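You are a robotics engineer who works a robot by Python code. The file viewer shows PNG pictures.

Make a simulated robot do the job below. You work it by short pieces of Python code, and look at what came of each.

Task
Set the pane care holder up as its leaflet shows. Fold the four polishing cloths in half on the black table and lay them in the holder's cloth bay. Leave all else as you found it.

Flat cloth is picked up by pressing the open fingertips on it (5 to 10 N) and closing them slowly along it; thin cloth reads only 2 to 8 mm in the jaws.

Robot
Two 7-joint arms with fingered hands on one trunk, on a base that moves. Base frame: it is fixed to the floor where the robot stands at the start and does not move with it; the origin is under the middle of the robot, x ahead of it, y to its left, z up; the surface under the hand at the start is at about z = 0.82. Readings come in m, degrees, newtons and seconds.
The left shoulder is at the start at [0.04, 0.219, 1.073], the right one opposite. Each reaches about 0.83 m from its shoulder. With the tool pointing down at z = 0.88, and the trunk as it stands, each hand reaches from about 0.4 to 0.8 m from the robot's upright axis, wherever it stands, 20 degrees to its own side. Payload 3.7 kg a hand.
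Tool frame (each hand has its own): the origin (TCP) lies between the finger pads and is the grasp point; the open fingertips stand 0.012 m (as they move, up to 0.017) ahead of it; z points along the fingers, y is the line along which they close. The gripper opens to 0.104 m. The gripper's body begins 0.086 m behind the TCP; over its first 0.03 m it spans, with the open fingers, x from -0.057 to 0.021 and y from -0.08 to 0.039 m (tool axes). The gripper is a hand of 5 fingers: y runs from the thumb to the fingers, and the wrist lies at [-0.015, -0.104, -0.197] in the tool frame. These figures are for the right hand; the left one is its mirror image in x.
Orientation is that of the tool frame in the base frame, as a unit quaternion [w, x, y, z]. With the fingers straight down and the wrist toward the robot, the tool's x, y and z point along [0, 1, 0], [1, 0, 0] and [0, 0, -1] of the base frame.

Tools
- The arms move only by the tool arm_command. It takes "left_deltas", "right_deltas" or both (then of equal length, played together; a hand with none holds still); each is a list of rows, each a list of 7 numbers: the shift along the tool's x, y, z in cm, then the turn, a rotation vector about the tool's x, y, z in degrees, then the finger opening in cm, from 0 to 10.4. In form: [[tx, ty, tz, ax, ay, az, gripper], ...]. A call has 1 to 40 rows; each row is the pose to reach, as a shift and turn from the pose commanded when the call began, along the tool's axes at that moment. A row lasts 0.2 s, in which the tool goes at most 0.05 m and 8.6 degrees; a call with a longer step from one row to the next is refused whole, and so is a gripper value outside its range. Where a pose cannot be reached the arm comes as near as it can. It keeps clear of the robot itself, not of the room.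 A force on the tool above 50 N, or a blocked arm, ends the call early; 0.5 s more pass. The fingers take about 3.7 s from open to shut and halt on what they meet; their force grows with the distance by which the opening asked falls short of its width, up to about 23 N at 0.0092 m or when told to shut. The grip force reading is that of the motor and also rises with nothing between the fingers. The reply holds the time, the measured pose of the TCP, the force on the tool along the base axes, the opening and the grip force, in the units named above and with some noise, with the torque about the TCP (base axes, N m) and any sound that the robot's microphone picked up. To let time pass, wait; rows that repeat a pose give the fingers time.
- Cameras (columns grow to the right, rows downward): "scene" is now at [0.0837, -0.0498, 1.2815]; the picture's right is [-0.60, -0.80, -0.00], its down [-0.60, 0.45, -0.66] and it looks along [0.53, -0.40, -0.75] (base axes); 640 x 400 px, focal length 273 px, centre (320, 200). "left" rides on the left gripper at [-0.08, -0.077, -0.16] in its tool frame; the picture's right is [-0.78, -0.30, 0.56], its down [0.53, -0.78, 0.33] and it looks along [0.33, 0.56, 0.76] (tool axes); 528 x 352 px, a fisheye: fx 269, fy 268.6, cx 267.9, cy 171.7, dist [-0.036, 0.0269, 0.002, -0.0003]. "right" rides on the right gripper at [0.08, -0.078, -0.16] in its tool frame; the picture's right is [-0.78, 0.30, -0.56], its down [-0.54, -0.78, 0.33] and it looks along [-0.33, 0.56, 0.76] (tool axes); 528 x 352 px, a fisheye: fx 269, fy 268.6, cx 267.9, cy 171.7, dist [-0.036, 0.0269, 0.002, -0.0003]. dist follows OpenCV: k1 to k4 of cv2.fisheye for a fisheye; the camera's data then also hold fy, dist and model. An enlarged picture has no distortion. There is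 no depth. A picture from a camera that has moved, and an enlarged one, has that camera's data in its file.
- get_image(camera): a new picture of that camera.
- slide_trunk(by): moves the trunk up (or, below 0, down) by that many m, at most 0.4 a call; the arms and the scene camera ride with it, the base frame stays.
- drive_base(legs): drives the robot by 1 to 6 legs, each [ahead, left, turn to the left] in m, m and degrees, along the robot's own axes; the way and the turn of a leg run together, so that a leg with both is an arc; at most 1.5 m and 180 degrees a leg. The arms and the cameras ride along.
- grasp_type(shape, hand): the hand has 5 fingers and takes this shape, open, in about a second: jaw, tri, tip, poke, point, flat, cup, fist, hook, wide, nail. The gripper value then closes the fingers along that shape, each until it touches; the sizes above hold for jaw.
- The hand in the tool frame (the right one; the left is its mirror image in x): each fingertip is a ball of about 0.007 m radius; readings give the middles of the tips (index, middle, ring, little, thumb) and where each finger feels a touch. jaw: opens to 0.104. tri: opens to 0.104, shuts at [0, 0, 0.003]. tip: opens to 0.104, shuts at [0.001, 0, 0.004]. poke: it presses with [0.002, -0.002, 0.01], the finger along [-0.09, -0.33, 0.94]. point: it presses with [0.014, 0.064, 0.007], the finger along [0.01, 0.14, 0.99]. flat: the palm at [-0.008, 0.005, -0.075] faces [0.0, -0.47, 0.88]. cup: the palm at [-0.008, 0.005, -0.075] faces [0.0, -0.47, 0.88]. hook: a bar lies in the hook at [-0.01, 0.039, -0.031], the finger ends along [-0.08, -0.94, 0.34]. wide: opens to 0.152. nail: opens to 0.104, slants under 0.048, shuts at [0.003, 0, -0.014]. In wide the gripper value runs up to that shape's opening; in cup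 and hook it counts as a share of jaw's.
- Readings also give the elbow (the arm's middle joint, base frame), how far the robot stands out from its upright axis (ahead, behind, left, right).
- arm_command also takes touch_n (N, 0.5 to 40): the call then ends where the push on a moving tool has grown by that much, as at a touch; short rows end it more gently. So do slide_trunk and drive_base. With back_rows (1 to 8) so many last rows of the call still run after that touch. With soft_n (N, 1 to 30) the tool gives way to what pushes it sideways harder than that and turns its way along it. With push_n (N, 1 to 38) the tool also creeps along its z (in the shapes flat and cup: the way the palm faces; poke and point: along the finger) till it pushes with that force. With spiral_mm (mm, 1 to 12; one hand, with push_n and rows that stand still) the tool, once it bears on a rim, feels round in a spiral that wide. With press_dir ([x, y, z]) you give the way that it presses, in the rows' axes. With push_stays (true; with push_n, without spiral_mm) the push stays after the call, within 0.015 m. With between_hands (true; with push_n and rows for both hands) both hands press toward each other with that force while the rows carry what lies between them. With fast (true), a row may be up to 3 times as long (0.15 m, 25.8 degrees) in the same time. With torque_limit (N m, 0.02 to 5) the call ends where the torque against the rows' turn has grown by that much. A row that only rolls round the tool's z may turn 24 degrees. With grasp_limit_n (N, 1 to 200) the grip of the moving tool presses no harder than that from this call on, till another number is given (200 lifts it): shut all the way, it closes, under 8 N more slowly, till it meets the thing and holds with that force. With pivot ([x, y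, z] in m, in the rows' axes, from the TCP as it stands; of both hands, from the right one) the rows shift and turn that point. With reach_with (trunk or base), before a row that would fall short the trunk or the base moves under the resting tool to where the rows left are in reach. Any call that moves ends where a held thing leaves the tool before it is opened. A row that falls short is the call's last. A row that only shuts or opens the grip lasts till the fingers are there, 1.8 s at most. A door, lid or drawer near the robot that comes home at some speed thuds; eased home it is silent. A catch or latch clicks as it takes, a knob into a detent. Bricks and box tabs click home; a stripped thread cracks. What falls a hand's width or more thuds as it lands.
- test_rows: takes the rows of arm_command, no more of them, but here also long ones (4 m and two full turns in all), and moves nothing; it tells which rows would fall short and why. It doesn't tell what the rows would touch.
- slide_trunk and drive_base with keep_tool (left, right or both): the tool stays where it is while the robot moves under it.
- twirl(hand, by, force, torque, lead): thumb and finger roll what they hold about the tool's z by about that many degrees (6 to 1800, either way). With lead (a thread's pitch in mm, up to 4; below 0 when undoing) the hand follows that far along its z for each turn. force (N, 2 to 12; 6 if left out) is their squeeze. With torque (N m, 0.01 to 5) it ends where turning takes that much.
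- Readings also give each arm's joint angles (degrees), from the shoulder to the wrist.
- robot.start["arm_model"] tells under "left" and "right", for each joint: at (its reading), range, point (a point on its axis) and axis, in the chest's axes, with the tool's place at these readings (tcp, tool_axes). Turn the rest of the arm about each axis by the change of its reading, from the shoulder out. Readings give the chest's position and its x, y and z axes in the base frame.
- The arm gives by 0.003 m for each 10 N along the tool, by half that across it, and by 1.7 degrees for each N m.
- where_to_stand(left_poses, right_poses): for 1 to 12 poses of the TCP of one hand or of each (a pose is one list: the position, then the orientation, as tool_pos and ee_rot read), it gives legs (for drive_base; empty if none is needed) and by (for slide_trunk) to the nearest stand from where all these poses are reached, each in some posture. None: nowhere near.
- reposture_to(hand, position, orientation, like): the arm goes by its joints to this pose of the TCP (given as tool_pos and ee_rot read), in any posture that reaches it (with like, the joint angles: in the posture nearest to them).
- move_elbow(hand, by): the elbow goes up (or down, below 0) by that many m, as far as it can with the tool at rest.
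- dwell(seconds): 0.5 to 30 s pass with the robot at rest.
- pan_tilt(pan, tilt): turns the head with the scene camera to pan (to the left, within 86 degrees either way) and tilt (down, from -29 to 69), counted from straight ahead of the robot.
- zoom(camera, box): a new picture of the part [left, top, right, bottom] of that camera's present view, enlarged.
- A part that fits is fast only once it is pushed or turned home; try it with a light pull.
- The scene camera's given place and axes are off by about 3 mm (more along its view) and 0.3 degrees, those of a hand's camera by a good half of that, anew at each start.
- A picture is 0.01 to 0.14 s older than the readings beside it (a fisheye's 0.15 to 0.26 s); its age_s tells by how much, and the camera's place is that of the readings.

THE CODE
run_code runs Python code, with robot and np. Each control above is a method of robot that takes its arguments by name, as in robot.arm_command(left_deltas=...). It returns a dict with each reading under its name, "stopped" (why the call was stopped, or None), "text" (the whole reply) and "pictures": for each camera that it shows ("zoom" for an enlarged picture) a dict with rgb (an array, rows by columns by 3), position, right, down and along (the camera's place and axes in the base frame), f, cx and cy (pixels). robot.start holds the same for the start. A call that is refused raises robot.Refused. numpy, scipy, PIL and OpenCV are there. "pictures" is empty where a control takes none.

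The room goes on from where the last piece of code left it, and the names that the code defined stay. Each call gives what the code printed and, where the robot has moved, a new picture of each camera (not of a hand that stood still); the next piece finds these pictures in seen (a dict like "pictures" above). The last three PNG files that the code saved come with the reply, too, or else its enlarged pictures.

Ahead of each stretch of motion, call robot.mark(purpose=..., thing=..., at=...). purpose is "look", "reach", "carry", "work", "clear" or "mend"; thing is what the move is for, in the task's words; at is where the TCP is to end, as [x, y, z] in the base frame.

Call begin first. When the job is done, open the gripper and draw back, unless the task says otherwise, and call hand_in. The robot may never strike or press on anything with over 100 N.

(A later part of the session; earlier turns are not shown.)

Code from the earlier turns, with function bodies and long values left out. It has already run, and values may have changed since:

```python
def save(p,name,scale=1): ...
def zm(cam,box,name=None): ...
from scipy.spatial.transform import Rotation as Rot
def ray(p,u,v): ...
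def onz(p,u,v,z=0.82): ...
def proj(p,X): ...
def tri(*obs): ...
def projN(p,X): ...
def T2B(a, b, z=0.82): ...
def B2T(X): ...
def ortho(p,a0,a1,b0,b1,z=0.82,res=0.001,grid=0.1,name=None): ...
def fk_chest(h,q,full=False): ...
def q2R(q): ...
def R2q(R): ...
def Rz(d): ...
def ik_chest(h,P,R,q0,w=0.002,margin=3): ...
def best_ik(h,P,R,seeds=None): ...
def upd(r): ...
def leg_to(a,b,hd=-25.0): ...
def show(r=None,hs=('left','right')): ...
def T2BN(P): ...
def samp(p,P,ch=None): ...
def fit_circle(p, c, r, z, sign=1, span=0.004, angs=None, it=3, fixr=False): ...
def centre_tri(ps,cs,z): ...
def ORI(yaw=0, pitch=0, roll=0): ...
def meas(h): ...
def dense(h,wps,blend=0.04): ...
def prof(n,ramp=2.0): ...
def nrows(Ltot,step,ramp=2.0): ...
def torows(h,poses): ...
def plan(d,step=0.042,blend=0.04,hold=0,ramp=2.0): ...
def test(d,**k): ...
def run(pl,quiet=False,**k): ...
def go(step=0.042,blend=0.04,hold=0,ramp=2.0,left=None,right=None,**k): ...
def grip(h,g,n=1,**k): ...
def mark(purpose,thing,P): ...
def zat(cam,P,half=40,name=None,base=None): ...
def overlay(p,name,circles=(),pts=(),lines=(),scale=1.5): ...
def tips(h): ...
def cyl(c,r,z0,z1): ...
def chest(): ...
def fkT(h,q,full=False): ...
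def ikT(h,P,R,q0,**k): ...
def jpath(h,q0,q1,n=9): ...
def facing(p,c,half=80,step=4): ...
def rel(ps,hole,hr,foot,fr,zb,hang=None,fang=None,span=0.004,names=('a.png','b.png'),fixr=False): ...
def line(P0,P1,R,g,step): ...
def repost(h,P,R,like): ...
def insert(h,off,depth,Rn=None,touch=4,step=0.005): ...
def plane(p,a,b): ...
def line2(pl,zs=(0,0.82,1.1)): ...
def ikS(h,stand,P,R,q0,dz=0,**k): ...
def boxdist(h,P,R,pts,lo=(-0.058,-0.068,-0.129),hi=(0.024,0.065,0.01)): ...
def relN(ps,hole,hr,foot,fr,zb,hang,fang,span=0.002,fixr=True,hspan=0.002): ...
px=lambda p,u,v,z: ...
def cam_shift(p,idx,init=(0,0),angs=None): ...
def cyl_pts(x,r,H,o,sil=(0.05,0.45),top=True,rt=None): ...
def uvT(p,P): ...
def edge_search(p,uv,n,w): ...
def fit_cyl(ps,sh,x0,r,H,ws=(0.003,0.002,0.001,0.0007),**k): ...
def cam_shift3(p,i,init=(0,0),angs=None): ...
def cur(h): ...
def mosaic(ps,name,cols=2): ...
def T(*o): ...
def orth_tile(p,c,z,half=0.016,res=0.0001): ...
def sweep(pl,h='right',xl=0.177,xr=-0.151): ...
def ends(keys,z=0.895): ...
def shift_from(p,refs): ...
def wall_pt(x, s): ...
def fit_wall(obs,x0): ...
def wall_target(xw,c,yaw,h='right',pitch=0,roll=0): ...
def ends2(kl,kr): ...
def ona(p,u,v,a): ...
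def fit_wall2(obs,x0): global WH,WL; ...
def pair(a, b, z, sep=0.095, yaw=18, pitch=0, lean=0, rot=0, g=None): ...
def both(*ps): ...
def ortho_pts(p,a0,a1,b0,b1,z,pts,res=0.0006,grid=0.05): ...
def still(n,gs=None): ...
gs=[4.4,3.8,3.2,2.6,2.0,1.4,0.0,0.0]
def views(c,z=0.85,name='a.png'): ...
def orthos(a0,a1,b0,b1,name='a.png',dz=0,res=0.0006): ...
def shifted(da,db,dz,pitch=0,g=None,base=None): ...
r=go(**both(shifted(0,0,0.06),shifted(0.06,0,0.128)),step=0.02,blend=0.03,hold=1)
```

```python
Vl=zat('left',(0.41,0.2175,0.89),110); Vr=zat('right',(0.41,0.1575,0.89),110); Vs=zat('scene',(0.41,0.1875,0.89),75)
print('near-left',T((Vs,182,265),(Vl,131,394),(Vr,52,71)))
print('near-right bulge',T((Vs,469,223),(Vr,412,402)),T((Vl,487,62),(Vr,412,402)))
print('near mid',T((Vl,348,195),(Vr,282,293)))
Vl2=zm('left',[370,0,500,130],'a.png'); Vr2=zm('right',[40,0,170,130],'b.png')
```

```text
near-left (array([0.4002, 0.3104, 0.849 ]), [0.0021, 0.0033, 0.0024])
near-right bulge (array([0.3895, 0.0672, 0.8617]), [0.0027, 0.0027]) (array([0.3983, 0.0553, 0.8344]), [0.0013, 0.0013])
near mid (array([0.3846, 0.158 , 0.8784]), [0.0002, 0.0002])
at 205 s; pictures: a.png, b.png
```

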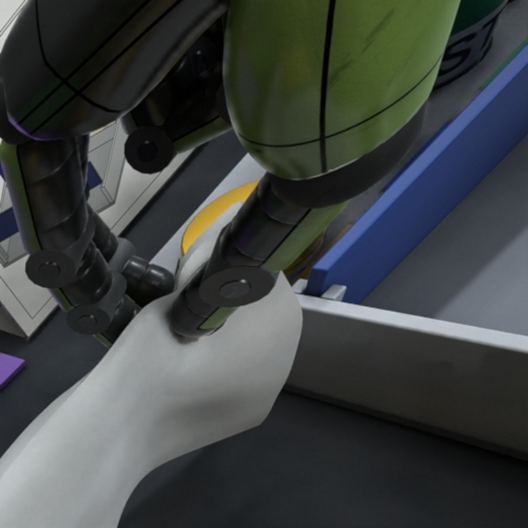

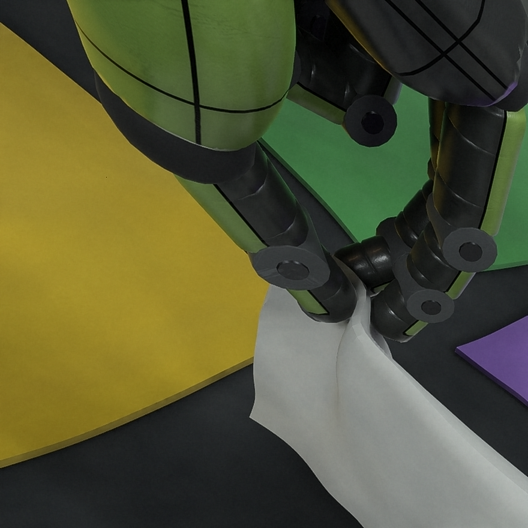

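```python
mark('work','white polishing cloth',(0.295,0.1875,0.85))
B1={h:cur(h) for h in ('left','right')}
d=both(shifted(-0.008,0,-0.032,0,base=B1),shifted(-0.05,0,-0.05,8,base=B1),shifted(-0.085,0,-0.08,17,base=B1),shifted(-0.115,0,-0.106,25,base=B1))
t=test(d,step=0.018,blend=0.015)
if 'every row' in t['text']:
    r=go(**d,step=0.018,blend=0.015)
    views((0.33,0.1875),z=0.84); orthos(0.18,0.52,0.03,0.35,'c.png',dz=0.004)
```

```text
12 every row is in reach
left fingertips at the last pose, as now bent (base frame): [[0.385, 0.11, 0.848], [0.394, 0.125, 0.85], [0.371, 0.157, 0.91], [0.375, 0.168, 0.915], [0.379, 0.126, 0.845]]
right fingertips at the last pose, as now bent (base frame): [[0.316, -0.03, 0.855], [0.313, -0.044, 0.857], [0.268, -0.045, 0.915], [0.263, -0.056, 0.919], [0.298, -0.032, 0.851]]
t 207.5 stopped None base [-0.2109  0.0601] -24.9 chest z 1.07
left T [0.2947 0.2741 0.8486] rv [  3.7 -24.6 -16.6] F [-0.2 -0.3  0.1] w 0.0038 g 19.8 q [79.7, 66.4, -95.9, 126.9, -163.2, 51.0, -109.6] elb [-0.03  0.56  1.04]
right T [0.288  0.0967 0.8552] rv [ -2.9 -24.8  12.9] F [0.1 0.4 0.2] w 0.0082 g 20.7 q [85.5, 16.7, -100.6, 113.7, 19.3, -84.8, 91.3] elb [ 0.13 -0.23  1.04]
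  >> ["left joints allow a turn about the tool's z of: [40.0, 0.0]", "right joints allow a turn about the tool's z of: [90.0, -70.0]"]
at 208 s; pictures: scene, right, left, a.png, b.png, c.png
```

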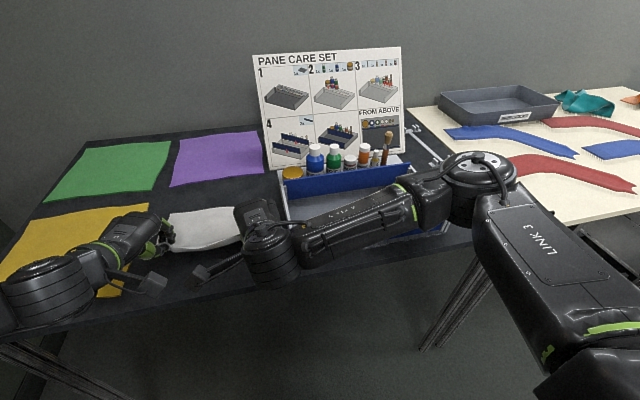

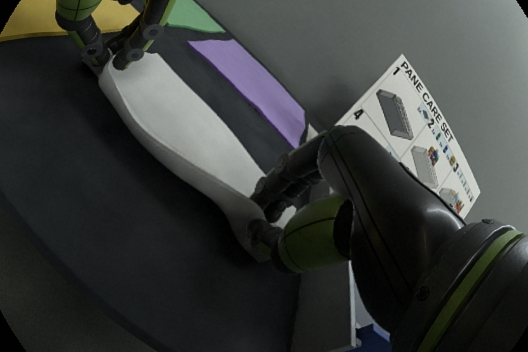

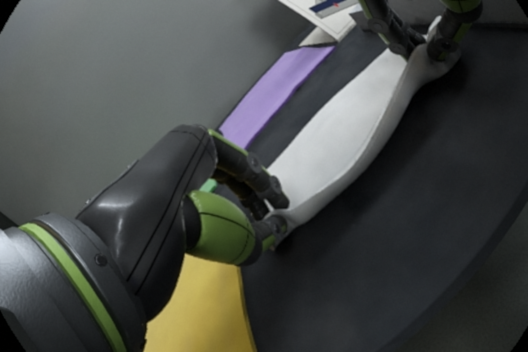

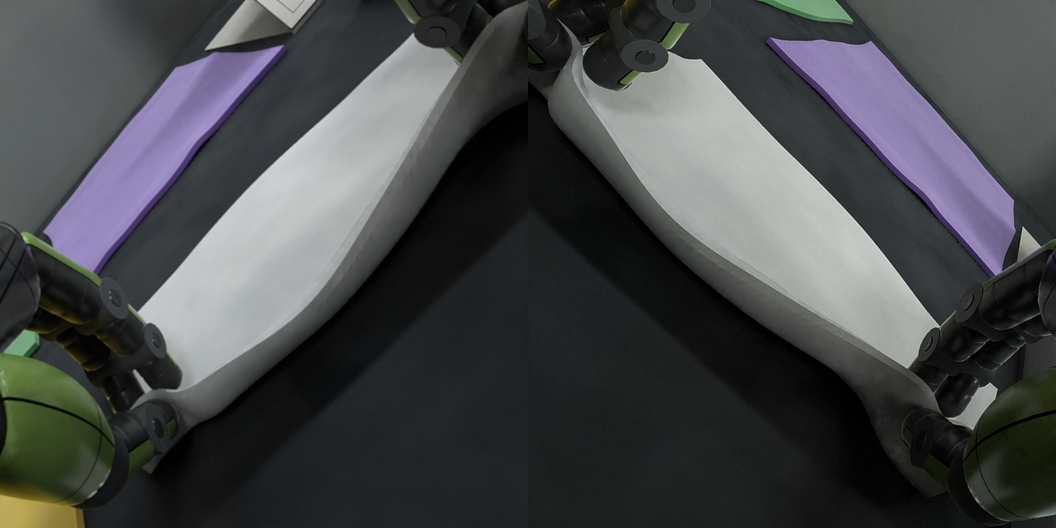

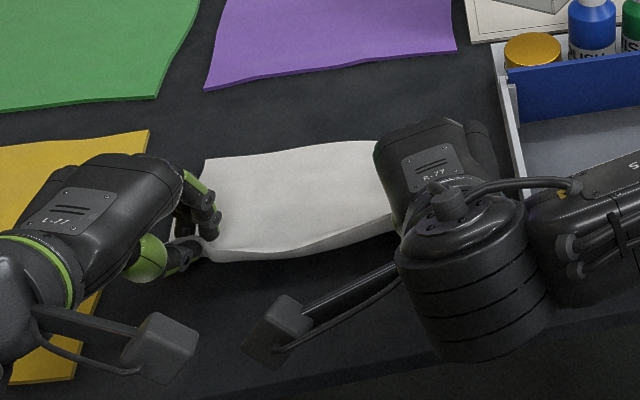

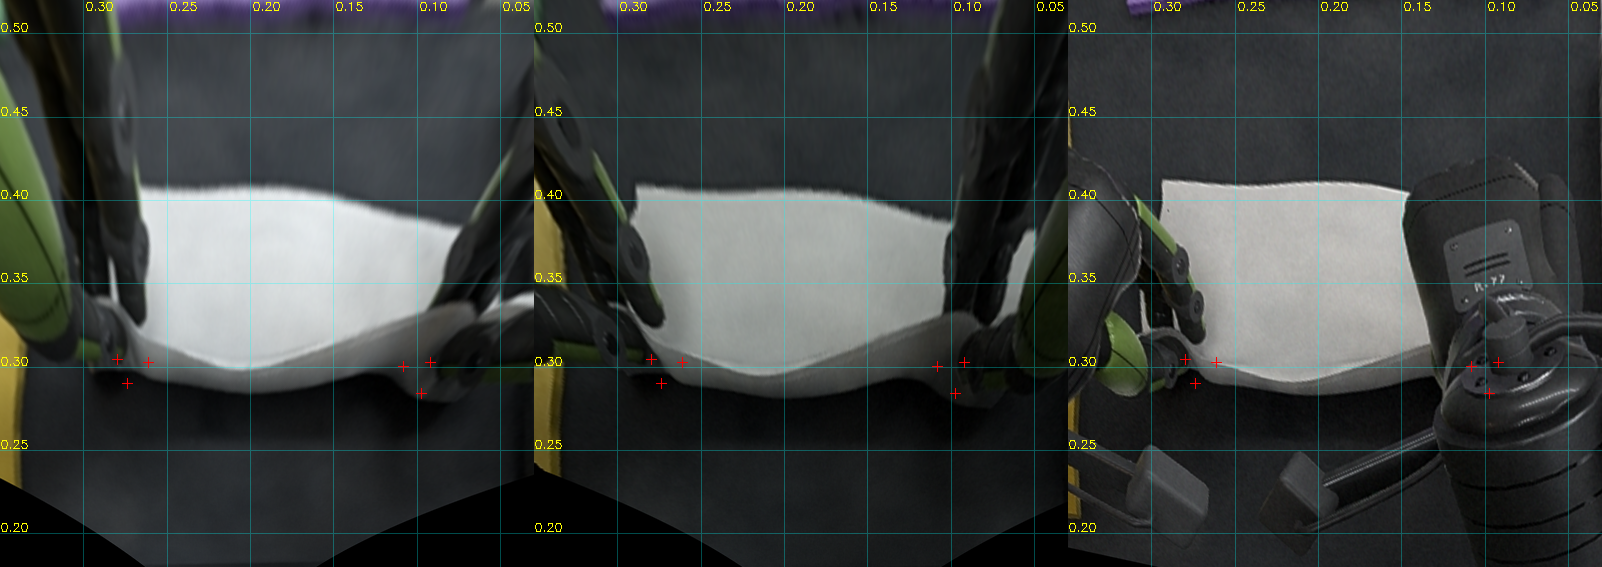

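```python
mark('clear','white polishing cloth',(0.265,0.1875,0.885))
B2={h:cur(h) for h in ('left','right')}
seq_=[shifted(-0.005,0,0.0,-1,1.4,B2),shifted(-0.011,0,0.0,-3,2.4,B2),shifted(-0.017,0,0.0,-5,3.4,B2),shifted(-0.028,0,0.002,-9,3.6,B2),shifted(-0.038,0,0.010,-14,3.6,B2),shifted(-0.040,0,0.022,-19,3.6,B2),shifted(-0.036,0,0.032,-23,3.6,B2),shifted(-0.034,0,0.036,-25,3.6,B2)]
pl=both(*seq_)
t=robot.test_rows(**{h+'_deltas':torows(h,p) for h,p in pl.items()}); print(t['text'][:300])
if 'every row' in t['text']:
    r=run(pl)
    views((0.33,0.1875),z=0.84); orthos(0.18,0.52,0.03,0.35,'c.png',dz=0.004)
```

```text
every row is in reach
left fingertips at the last pose, as now bent (base frame): [[0.353, 0.124, 0.88], [0.363, 0.139, 0.881], [0.366, 0.16, 0.95], [0.372, 0.17, 0.955], [0.347, 0.14, 0.883]]
right fingertips at the last pose, as now bent (base frame): [[0.286, -0.014, 0.886], [0.283, -0.03, 0.887]
t 209.6 stopped None base [-0.2109  0.0601] -24.9 chest z 1.0694
left T [0.261  0.2743 0.8845] rv [  0.1   0.1 -17.1] F [-0.5 -0.1  0.1] w 0.0365 g 0.0 q [94.9, 63.1, -93.1, 120.4, -113.6, 62.8, -133.2] elb [-0.01  0.55  1.08]
right T [0.2547 0.0979 0.8908] rv [ 0.2  0.  13. ] F [ 0.3  0.4 -0.3] w 0.0374 g 0.1 q [90.2, 17.4, -86.6, 107.6, 55.0, -84.6, 77.9] elb [ 0.13 -0.24  1.07]
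  >> ["left joints allow a turn about the tool's z of: [20.0, -330.0]", "right joints allow a turn about the tool's z of: [130.0, -180.0]"]
at 210 s; pictures: scene, right, left, a.png, b.png, c.png
```

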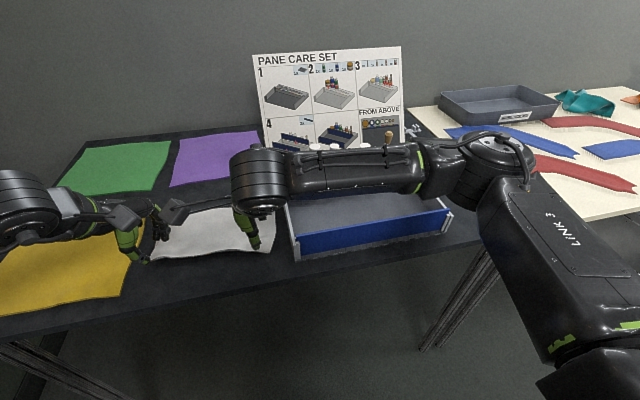

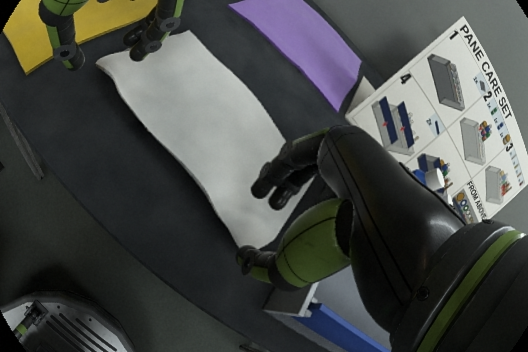

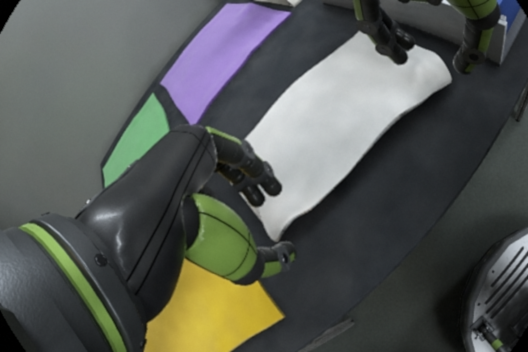

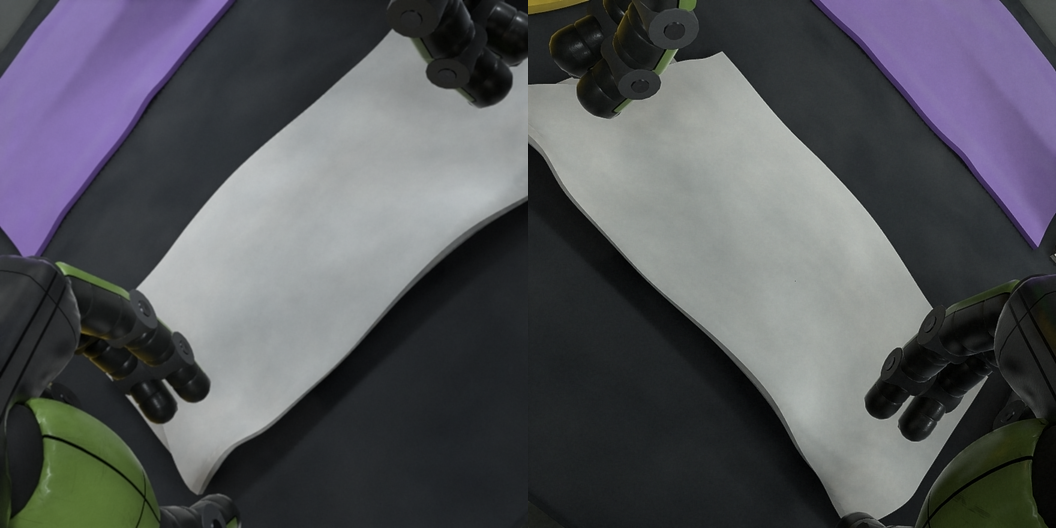

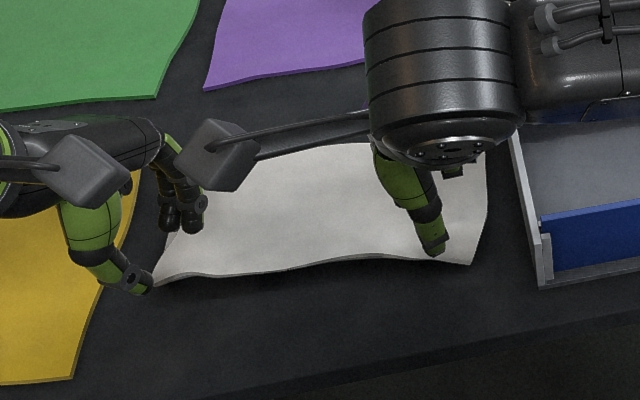

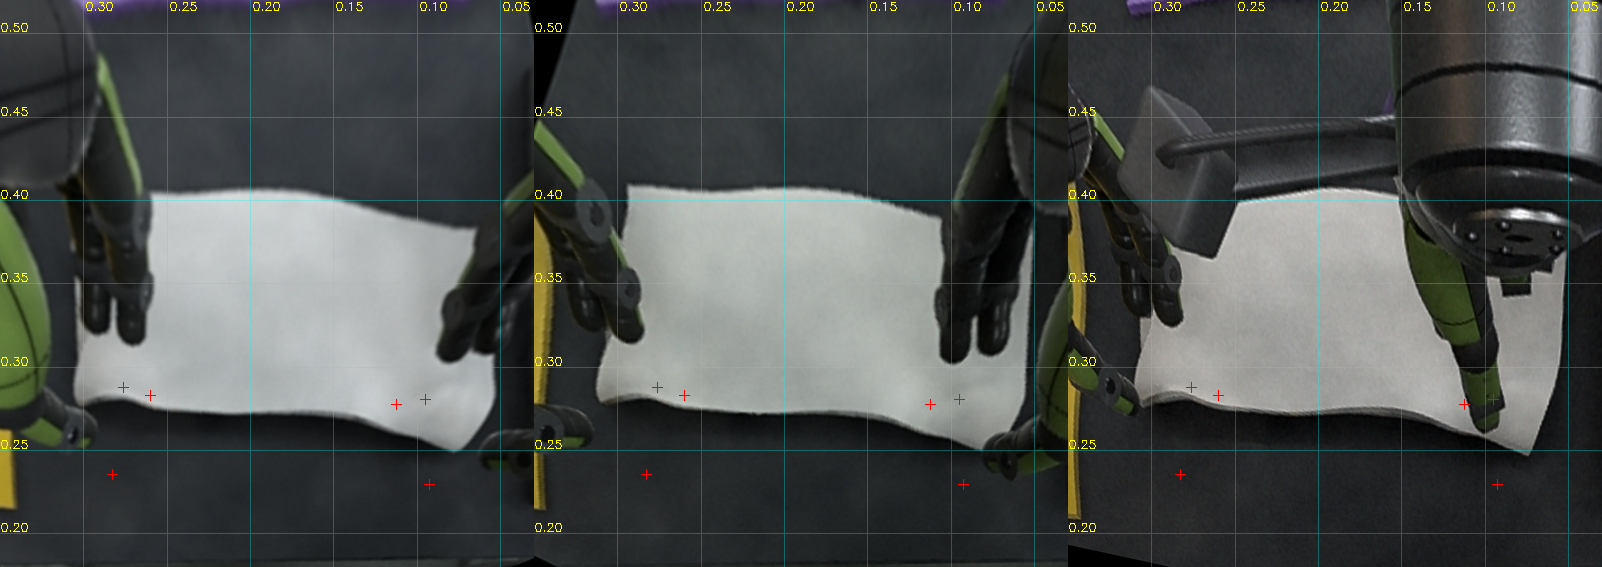

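```python
a1=zat('right',(0.33,0.31,0.83),45); a2=zat('left',(0.31,0.065,0.83),45); a3=zat('left',(0.30,0.305,0.83),40)
mosaic([a1,a2,a3],'a.png',3)
s1=zat('scene',(0.31,0.08,0.83),28); s2=zat('scene',(0.31,0.28,0.83),28); mosaic([s2,s1],'b.png')
```

```text
at 210 s; pictures: a.png, b.png
```

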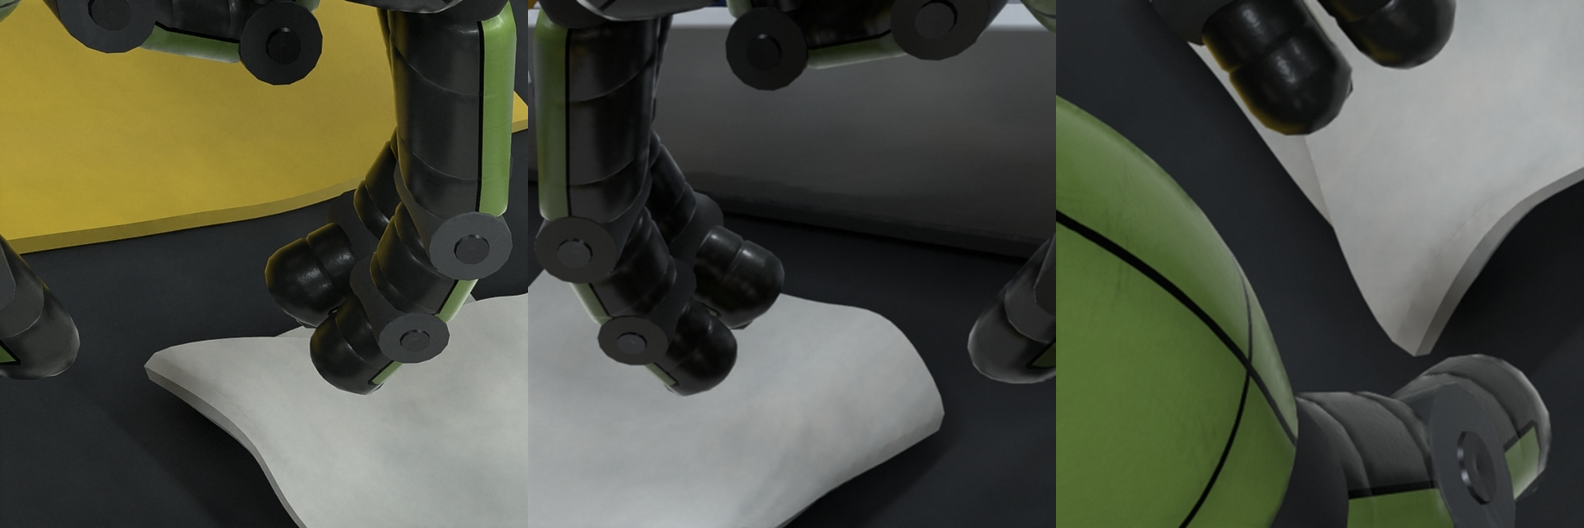

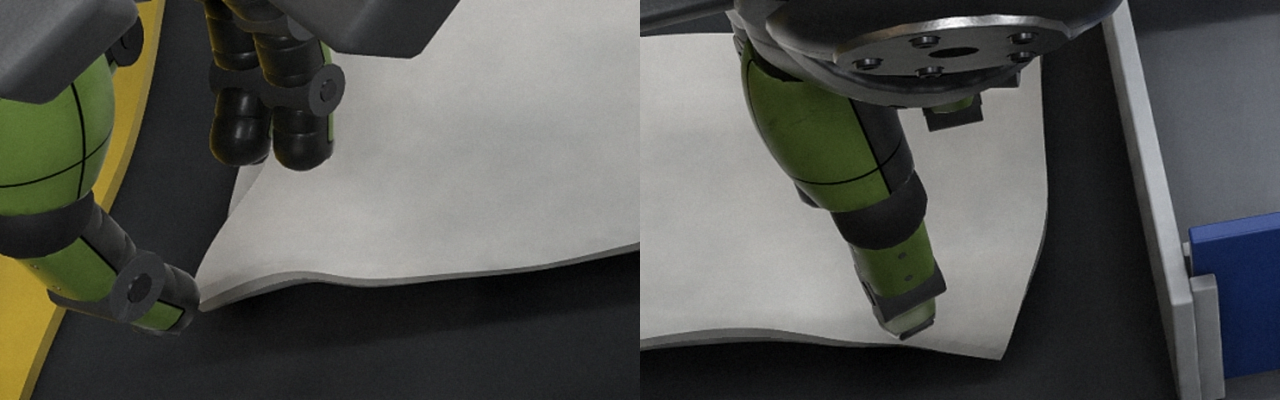

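```python
print('left tip',T((a1,146,370),(a3,366,352),(s2,202,308)))
print('right tip',T((a2,415,420),(s1,362,358)))
print('lower layer left edge',B2T(onz(a3,250,190,0.824)),B2T(onz(s2,232,200,0.827)))
pl_,pr_=[robot.get_image(camera=c)['pictures'][c] for c in ('left','right')]
ps_=zat('scene',(0.33,0.1875,0.84),75)
for z in (0.84,0.855):
    mosaic([ortho_pts(p,0.22,0.44,0.03,0.35,z+dz,[],res=0.0006,grid=0.02) for p,dz in ((pl_,-0.003),(pr_,0.002),(ps_,0))],'a.png' if z<0.85 else 'b.png',3)
```

```text
left tip (array([0.2694, 0.2987, 0.8434]), [0.0032, 0.002, 0.0023])
right tip (array([0.2506, 0.0737, 0.8257]), [0.0003, 0.0003])
lower layer left edge [0.3151 0.3042 0.824 ] [0.3195 0.3082 0.827 ]
at 210 s; pictures: a.png, b.png
```

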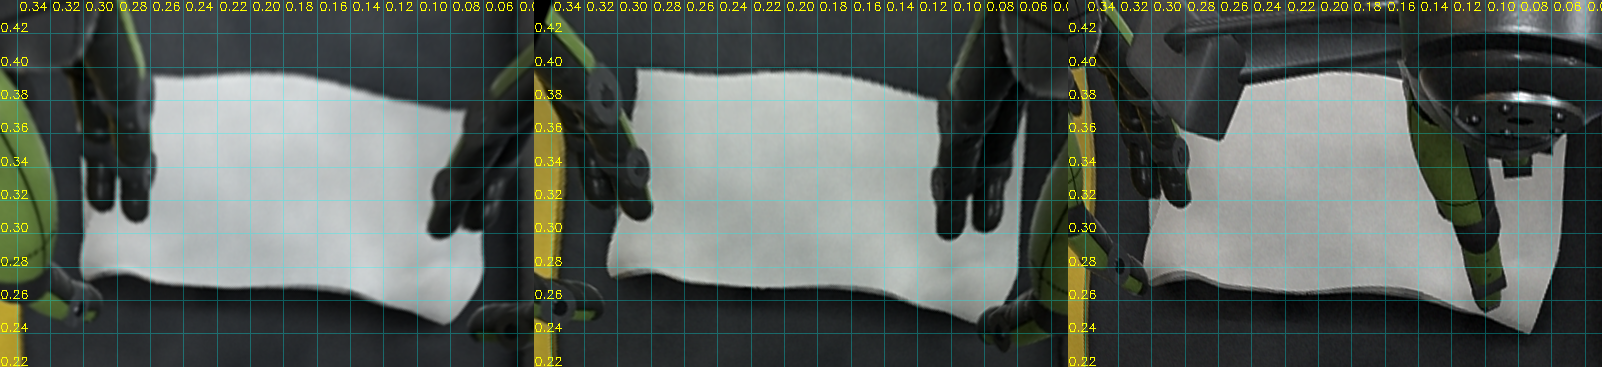

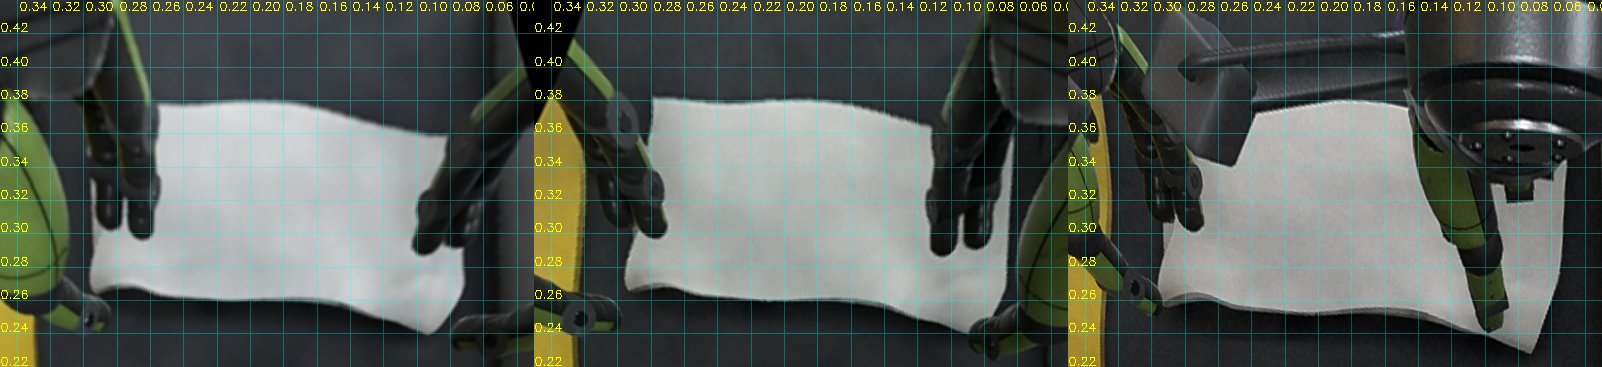

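```python
mark('reach','folded white cloth',(0.272,0.185,0.84))
RLc=pair(0,0,0,rot=-4,yaw=15)['left'][1]; RRc=pair(0,0,0,rot=-4,yaw=15)['right'][1]
r=go(left=[((0.280,0.271,0.868),RLc,4.6),((0.282,0.271,0.842),)],right=[((0.261,0.097,0.873),RRc,4.6),((0.262,0.097,0.847),)],step=0.015,blend=0.01)
r=run(still(3),push_n=5)
views((0.30,0.185),z=0.84)
```

```text
t 211.3 stopped None base [-0.2109  0.0601] -24.9 chest z 1.072
left T [0.2816 0.2711 0.8422] rv [ -0.2   0.1 -18.9] F [-0.5 -0.1  0.1] w 0.0454 g 0.0 q [90.2, 60.3, -96.4, 115.1, -117.9, 55.8, -134.7] elb [0.   0.55 1.07]
right T [0.2621 0.0971 0.8471] rv [ 0.1  0.1 10.9] F [0.1 0.4 0. ] w 0.0451 g 0.0 q [85.5, 16.8, -90.0, 105.7, 49.1, -82.4, 80.4] elb [ 0.13 -0.23  1.05]
  >> ["left joints allow a turn about the tool's z of: [20.0, -330.0]", "right joints allow a turn about the tool's z of: [130.0, -170.0]"]
t 212.3 stopped None base [-0.2109  0.0601] -24.9 chest z 1.072
left T [0.2811 0.2712 0.8372] rv [ -0.1   0.1 -18.9] F [ 0.2 -0.2  2.3] w 0.0466 g 0.0 q [89.5, 60.3, -96.6, 115.1, -118.9, 55.2, -134.3] elb [0.   0.55 1.07]
right T [0.2622 0.0972 0.8419] rv [ 0.2  0.  10.9] F [ 0.4 -0.1  2.3] w 0.0454 g 0.2 q [84.8, 16.8, -90.4, 105.6, 48.2, -82.1, 80.6] elb [ 0.13 -0.23  1.04]
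  >> ["left joints allow a turn about the tool's z of: [20.0, -330.0]", "right joints allow a turn about the tool's z of: [130.0, -170.0]"]
at 212 s; pictures: scene, right, left, a.png, b.png
```

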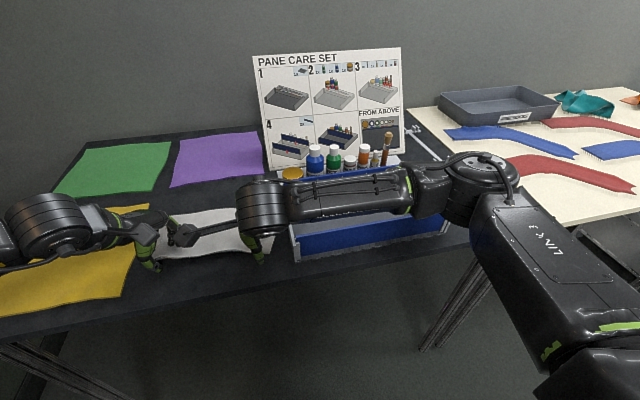

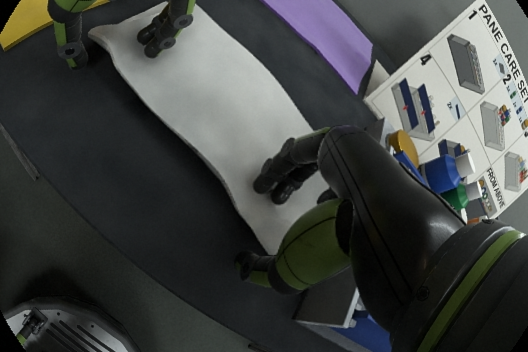

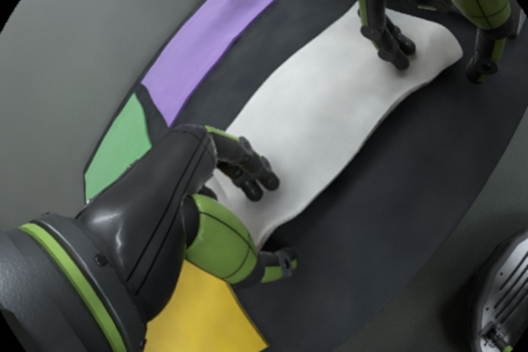

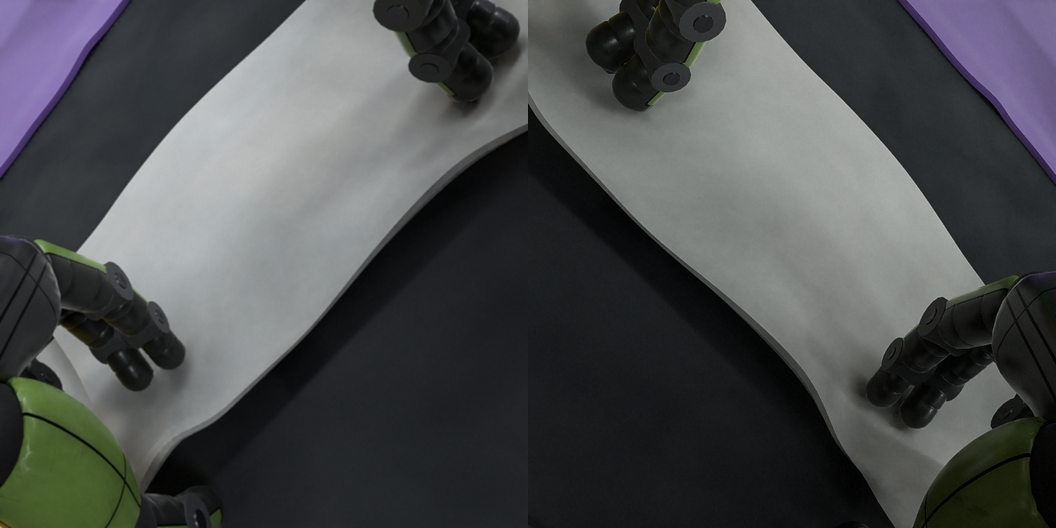

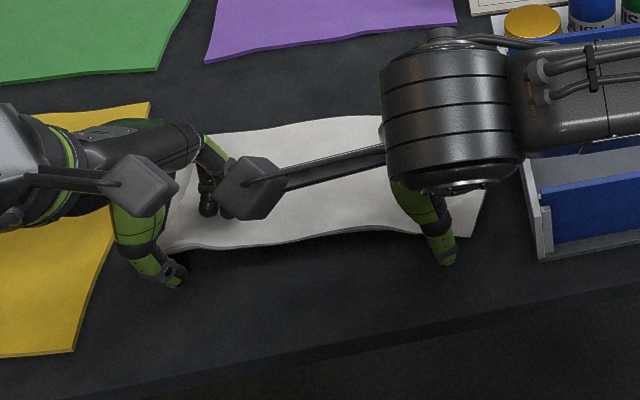

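```python
mark('work','folded white cloth',(0.272,0.185,0.838))
gs=[4.6,4.6,3.9,3.2,2.5,1.8,1.2,0.0,0.0]
r=run(still(len(gs),gs),push_n=4.5,grasp_limit_n=20)
for h in ('left','right'): print(r[h+'_fingertips'])
views((0.30,0.185),z=0.84); orthos(0.18,0.52,0.03,0.35,'c.png',dz=0.004)
```

```text
t 216.6 stopped None base [-0.2109  0.0601] -24.9 chest z 1.072
left T [0.2823 0.2702 0.8358] rv [ -0.2  -0.1 -18.8] F [ 1.6 -1.5  5.5] w 0.0106 g 20.5 q [89.2, 60.2, -96.6, 114.9, -119.3, 54.8, -134.2] elb [0.   0.55 1.07]
right T [0.2625 0.0976 0.8398] rv [ 0.2 -0.1 10.9] F [2.3 1.3 4.4] w 0.0101 g 19.9 q [84.5, 16.8, -90.5, 105.5, 47.8, -81.9, 80.6] elb [ 0.13 -0.23  1.04]
  >> ["left joints allow a turn about the tool's z of: [20.0, -330.0]", "right joints allow a turn about the tool's z of: [130.0, -170.0]"]
[[-0.0083, 0.0136, 0.0038], [0.0081, 0.0118, 0.0014], [0.0249, -0.004, -0.0648], [0.0366, -0.005, -0.0699], [-0.0026, -0.0029, -0.0008]]
[[0.0081, 0.01, 0.0017], [-0.0084, 0.0118, 0.0041], [-0.0255, -0.0062, -0.0641], [-0.0363, -0.007, -0.0683], [0.0009, -0.0043, -0.0004]]
at 217 s; pictures: scene, right, left, a.png, b.png, c.png
```

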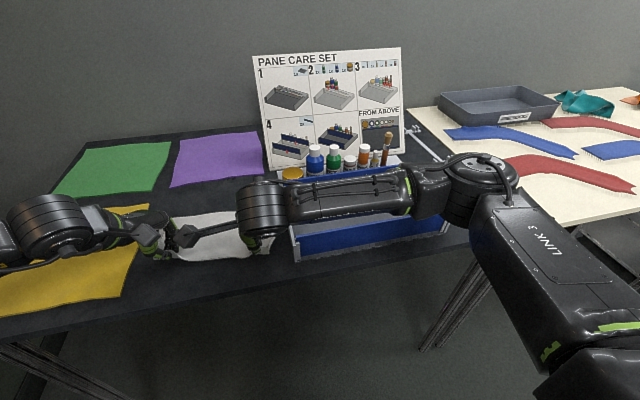

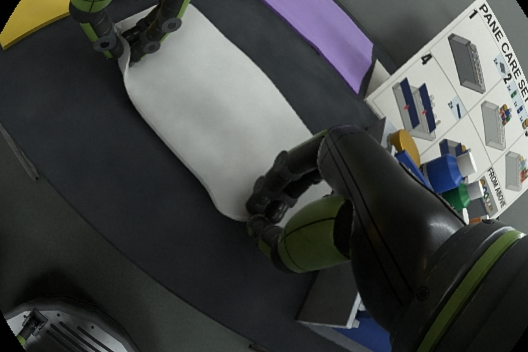

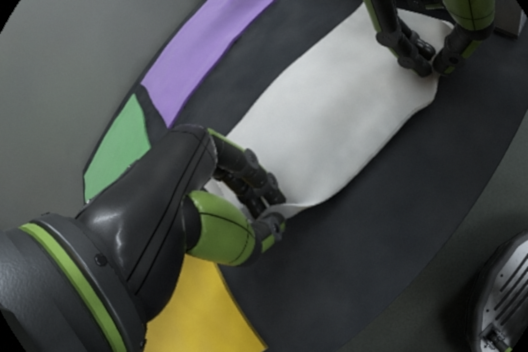

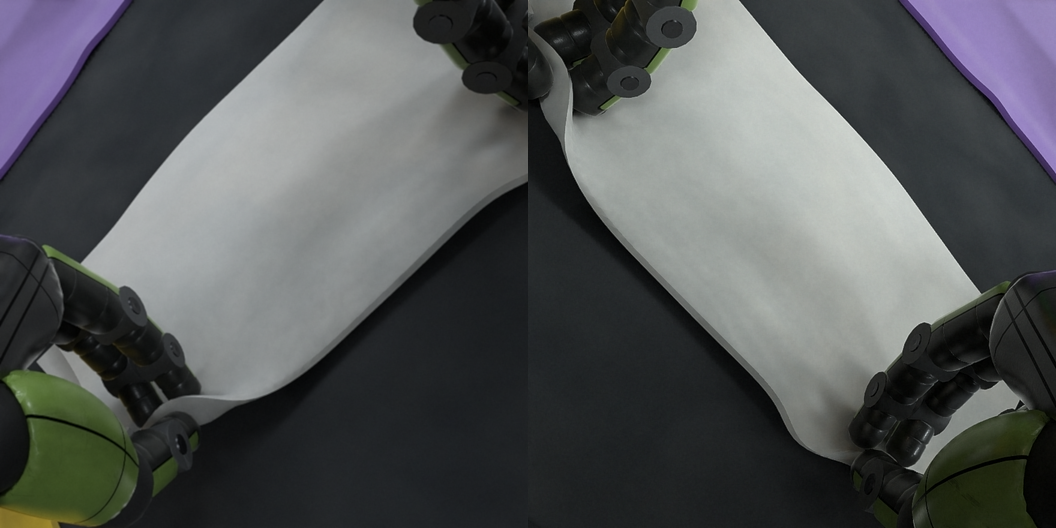

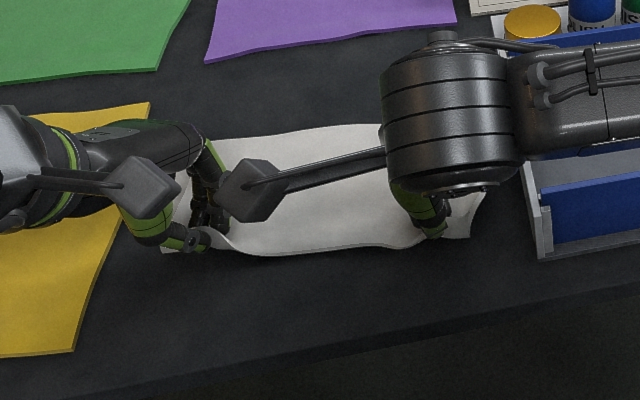

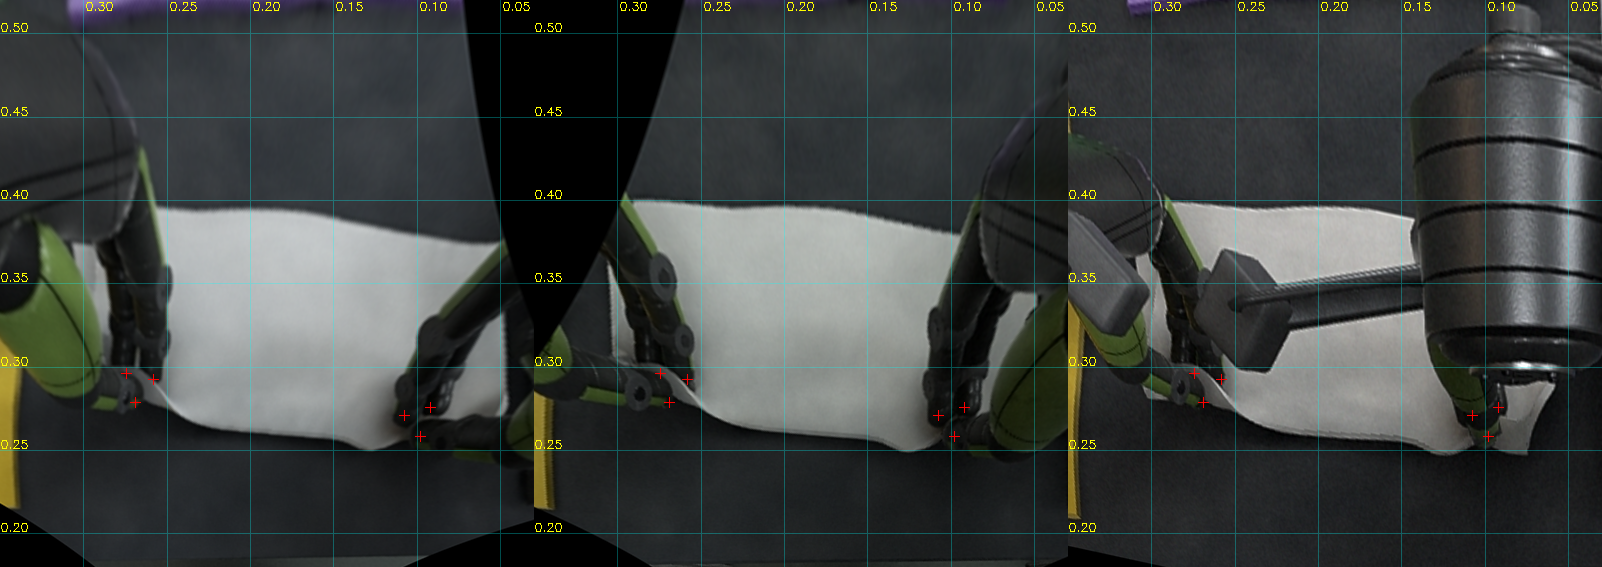

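```python
mark('carry','folded white cloth',(0.30,-0.142,0.85))
B3={h:cur(h) for h in ('left','right')}
r=go(left=[(B3['left'][0]+[0.01,0,0.05],),(np.array([0.315,0.268,0.965]),pair(0,0,0,rot=0,yaw=15)['left'][1])],right=[(B3['right'][0]+[0.018,0,0.05],),(np.array([0.313,0.094,0.969]),pair(0,0,0,rot=0,yaw=15)['right'][1])],step=0.018,hold=1)
views((0.315,0.18),z=0.90)
```

```text
t 219.6 stopped None base [-0.2109  0.0601] -24.9 chest z 1.0711
left T [0.3138 0.2687 0.9614] rv [  0.3   0.3 -15.1] F [-0.5 -0.2 -0.1] w 0.005 g 20.1 q [102.8, 54.5, -89.8, 106.3, -103.1, 69.2, -139.8] elb [0.02 0.53 1.12]
right T [0.3127 0.0943 0.966 ] rv [-0.4  0.1 15. ] F [ 0.2  0.2 -0.2] w 0.006 g 19.5 q [96.0, 15.5, -80.4, 92.8, 63.6, -83.4, 61.8] elb [ 0.13 -0.23  1.11]
  >> ["left joints allow a turn about the tool's z of: [20.0, -160.0]", "right joints allow a turn about the tool's z of: [100.0, -120.0]"]
at 220 s; pictures: scene, right, left, a.png, b.png
```

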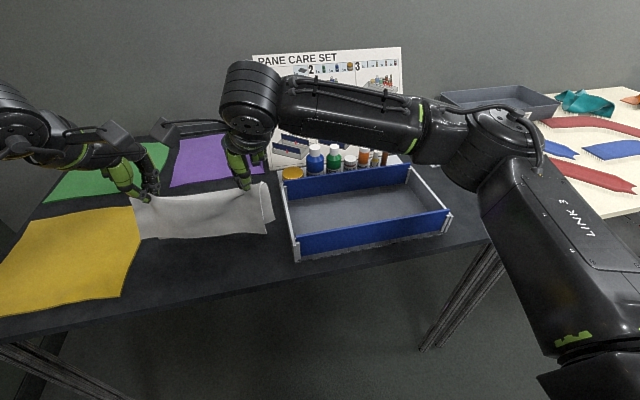

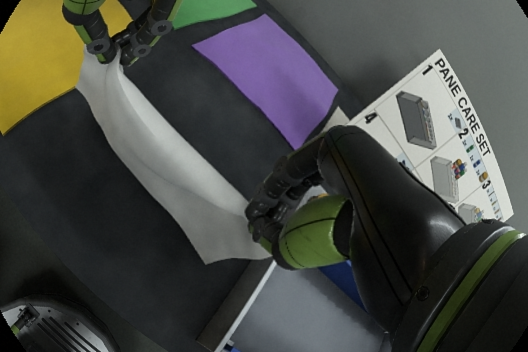

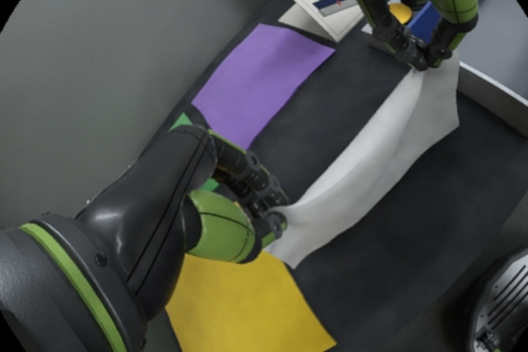

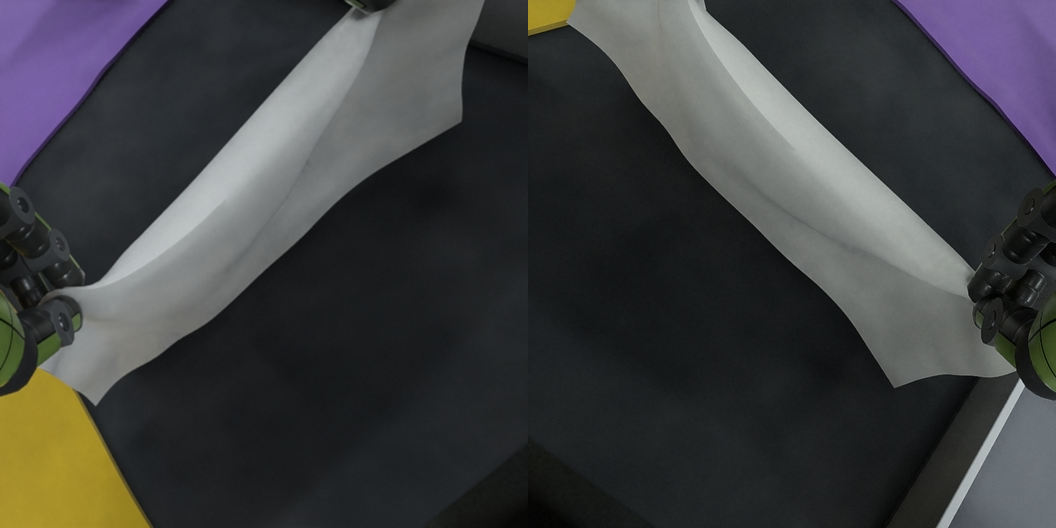

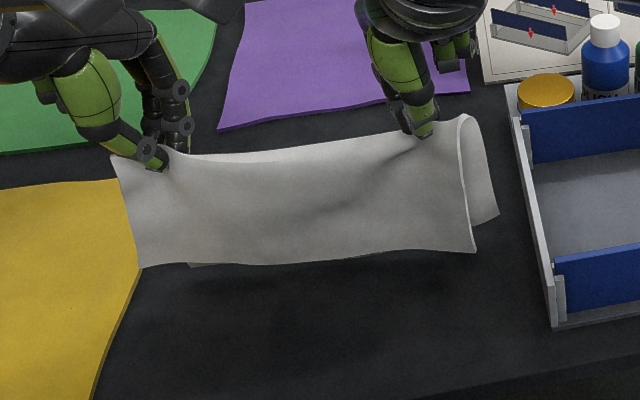

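```python
Vl=zat('left',(0.315,0.21,0.90),110); Vr=zat('right',(0.315,0.15,0.90),110); Vs=zat('scene',(0.315,0.18,0.90),75)
print('near-left',T((Vs,141,267),(Vl,96,404),(Vr,39,22)))
print('near-right',T((Vs,476,252),(Vl,462,122),(Vr,367,387)))
for a in (0.315,0.33,0.345,0.36): print(a,'far-right',ona(Vs,499,213,a),'far-left',ona(Vs,191,267,a),'crease right',ona(Vs,466,116,a))
```

```text
near-left (array([0.3107, 0.3175, 0.8659]), [0.0013, 0.0021, 0.0014])
near-right (array([0.2974, 0.0744, 0.8372]), [0.0006, 0.0018, 0.0023])
0.315 far-right [0.315  0.0522 0.8602] far-left [0.315  0.2896 0.8523] crease right [0.315  0.0647 0.963 ]
0.33 far-right [0.33   0.0525 0.845 ] far-left [0.33   0.2983 0.8369] crease right [0.33   0.0654 0.9515]
0.345 far-right [0.345  0.0527 0.8298] far-left [0.345  0.3069 0.8214] crease right [0.345  0.0661 0.9399]
0.36 far-right [0.36   0.053  0.8146] far-left [0.36   0.3156 0.8059] crease right [0.36   0.0668 0.9284]
at 220 s; pictures: 567_zoom.png, 569_zoom.png, 571_zoom.png
```

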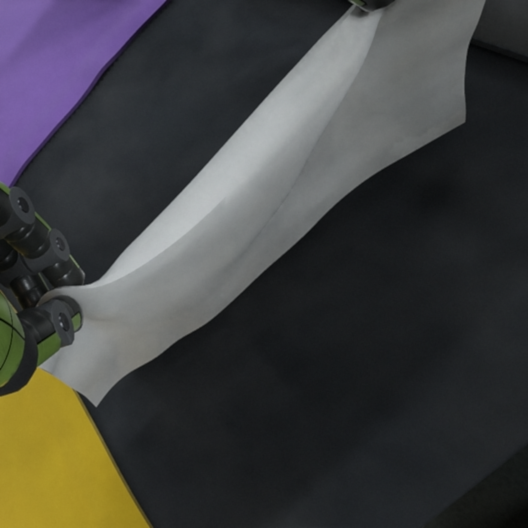

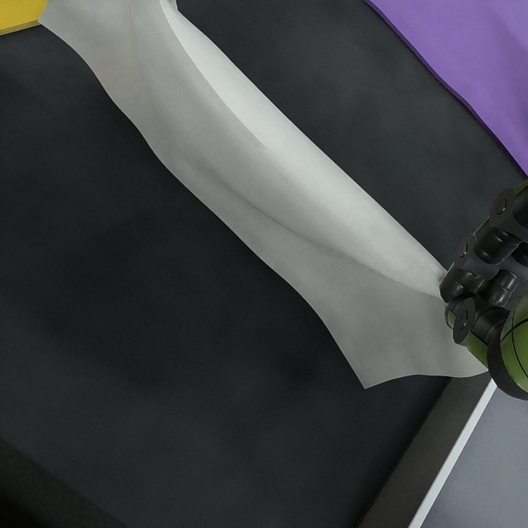

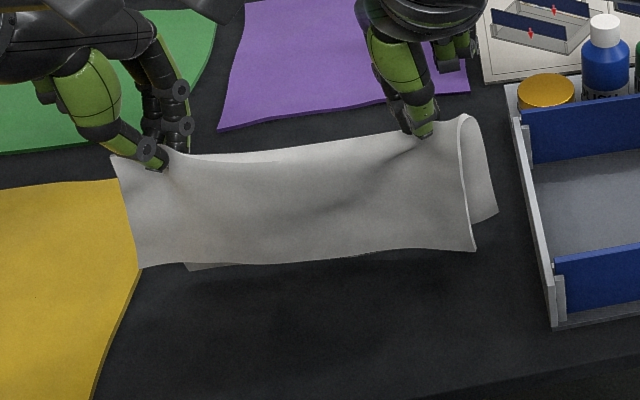

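```python
def bay(a,z,pitch=0,b=-0.147,sep=0.087,dl=0.0,g=None,rot=1.1):
    p=pair(a,b,z,sep=sep,yaw=15,pitch=pitch,rot=rot,g=g)
    p['left']=(p['left'][0]+[dl,0,-0.0025],)+p['left'][1:]; p['right']=(p['right'][0]+[0,0,0.0025],)+p['right'][1:]
    return p
dA=both(bay(0.20,0.985,b=0.10),bay(0.183,0.985,b=0.0),bay(0.183,0.975),bay(0.215,0.945))
dB=both(bay(0.26,0.915),bay(0.295,0.878,2),bay(0.338,0.86,10,dl=-0.002))
dC=both(bay(0.363,0.855,15,dl=-0.003))
t=test({h:dA[h]+dB[h]+dC[h] for h in dA},blend=0.03)
if 'every row' in t['text']:
    r=go(**dA,step=0.03,blend=0.04)
    views((0.22,-0.147),z=0.89)
```

```text
17 every row is in reach
left fingertips at the last pose, as now bent (base frame): [[0.303, -0.221, 0.853], [0.312, -0.207, 0.854], [0.296, -0.177, 0.918], [0.301, -0.167, 0.923], [0.296, -0.206, 0.852]]
right fingertips at the last pose, as now bent (base frame): [[0.238, -0.36, 0.856], [0.242, -0.378, 0.858], [0.208, -0.383, 0.921], [0.204, -0.394, 0.926], [0.23, -0.364, 0.856]]
t 224.9 stopped None base [-0.211   0.0601] -24.9 chest z 1.072
left T [ 0.2131 -0.06    0.9433] rv [ -0.3   0.  -14.1] F [-0.6 -0.2  0.1] w 0.005 g 19.6 q [105.8, 2.9, -92.2, 101.1, -111.9, 82.4, -92.4] elb [0.13 0.28 1.16]
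right T [ 0.2164 -0.2339  0.9467] rv [ 0.2  0.  16. ] F [ 0.1  0.3 -0.1] w 0.006 g 19.9 q [84.3, 78.4, -68.3, 123.6, 79.8, -71.8, 30.6] elb [-0.09 -0.46  1.07]
  >> ["left joints allow a turn about the tool's z of: [60.0, -80.0]", "right joints allow a turn about the tool's z of: [150.0, -190.0]"]
at 225 s; pictures: scene, right, left, a.png, b.png
```

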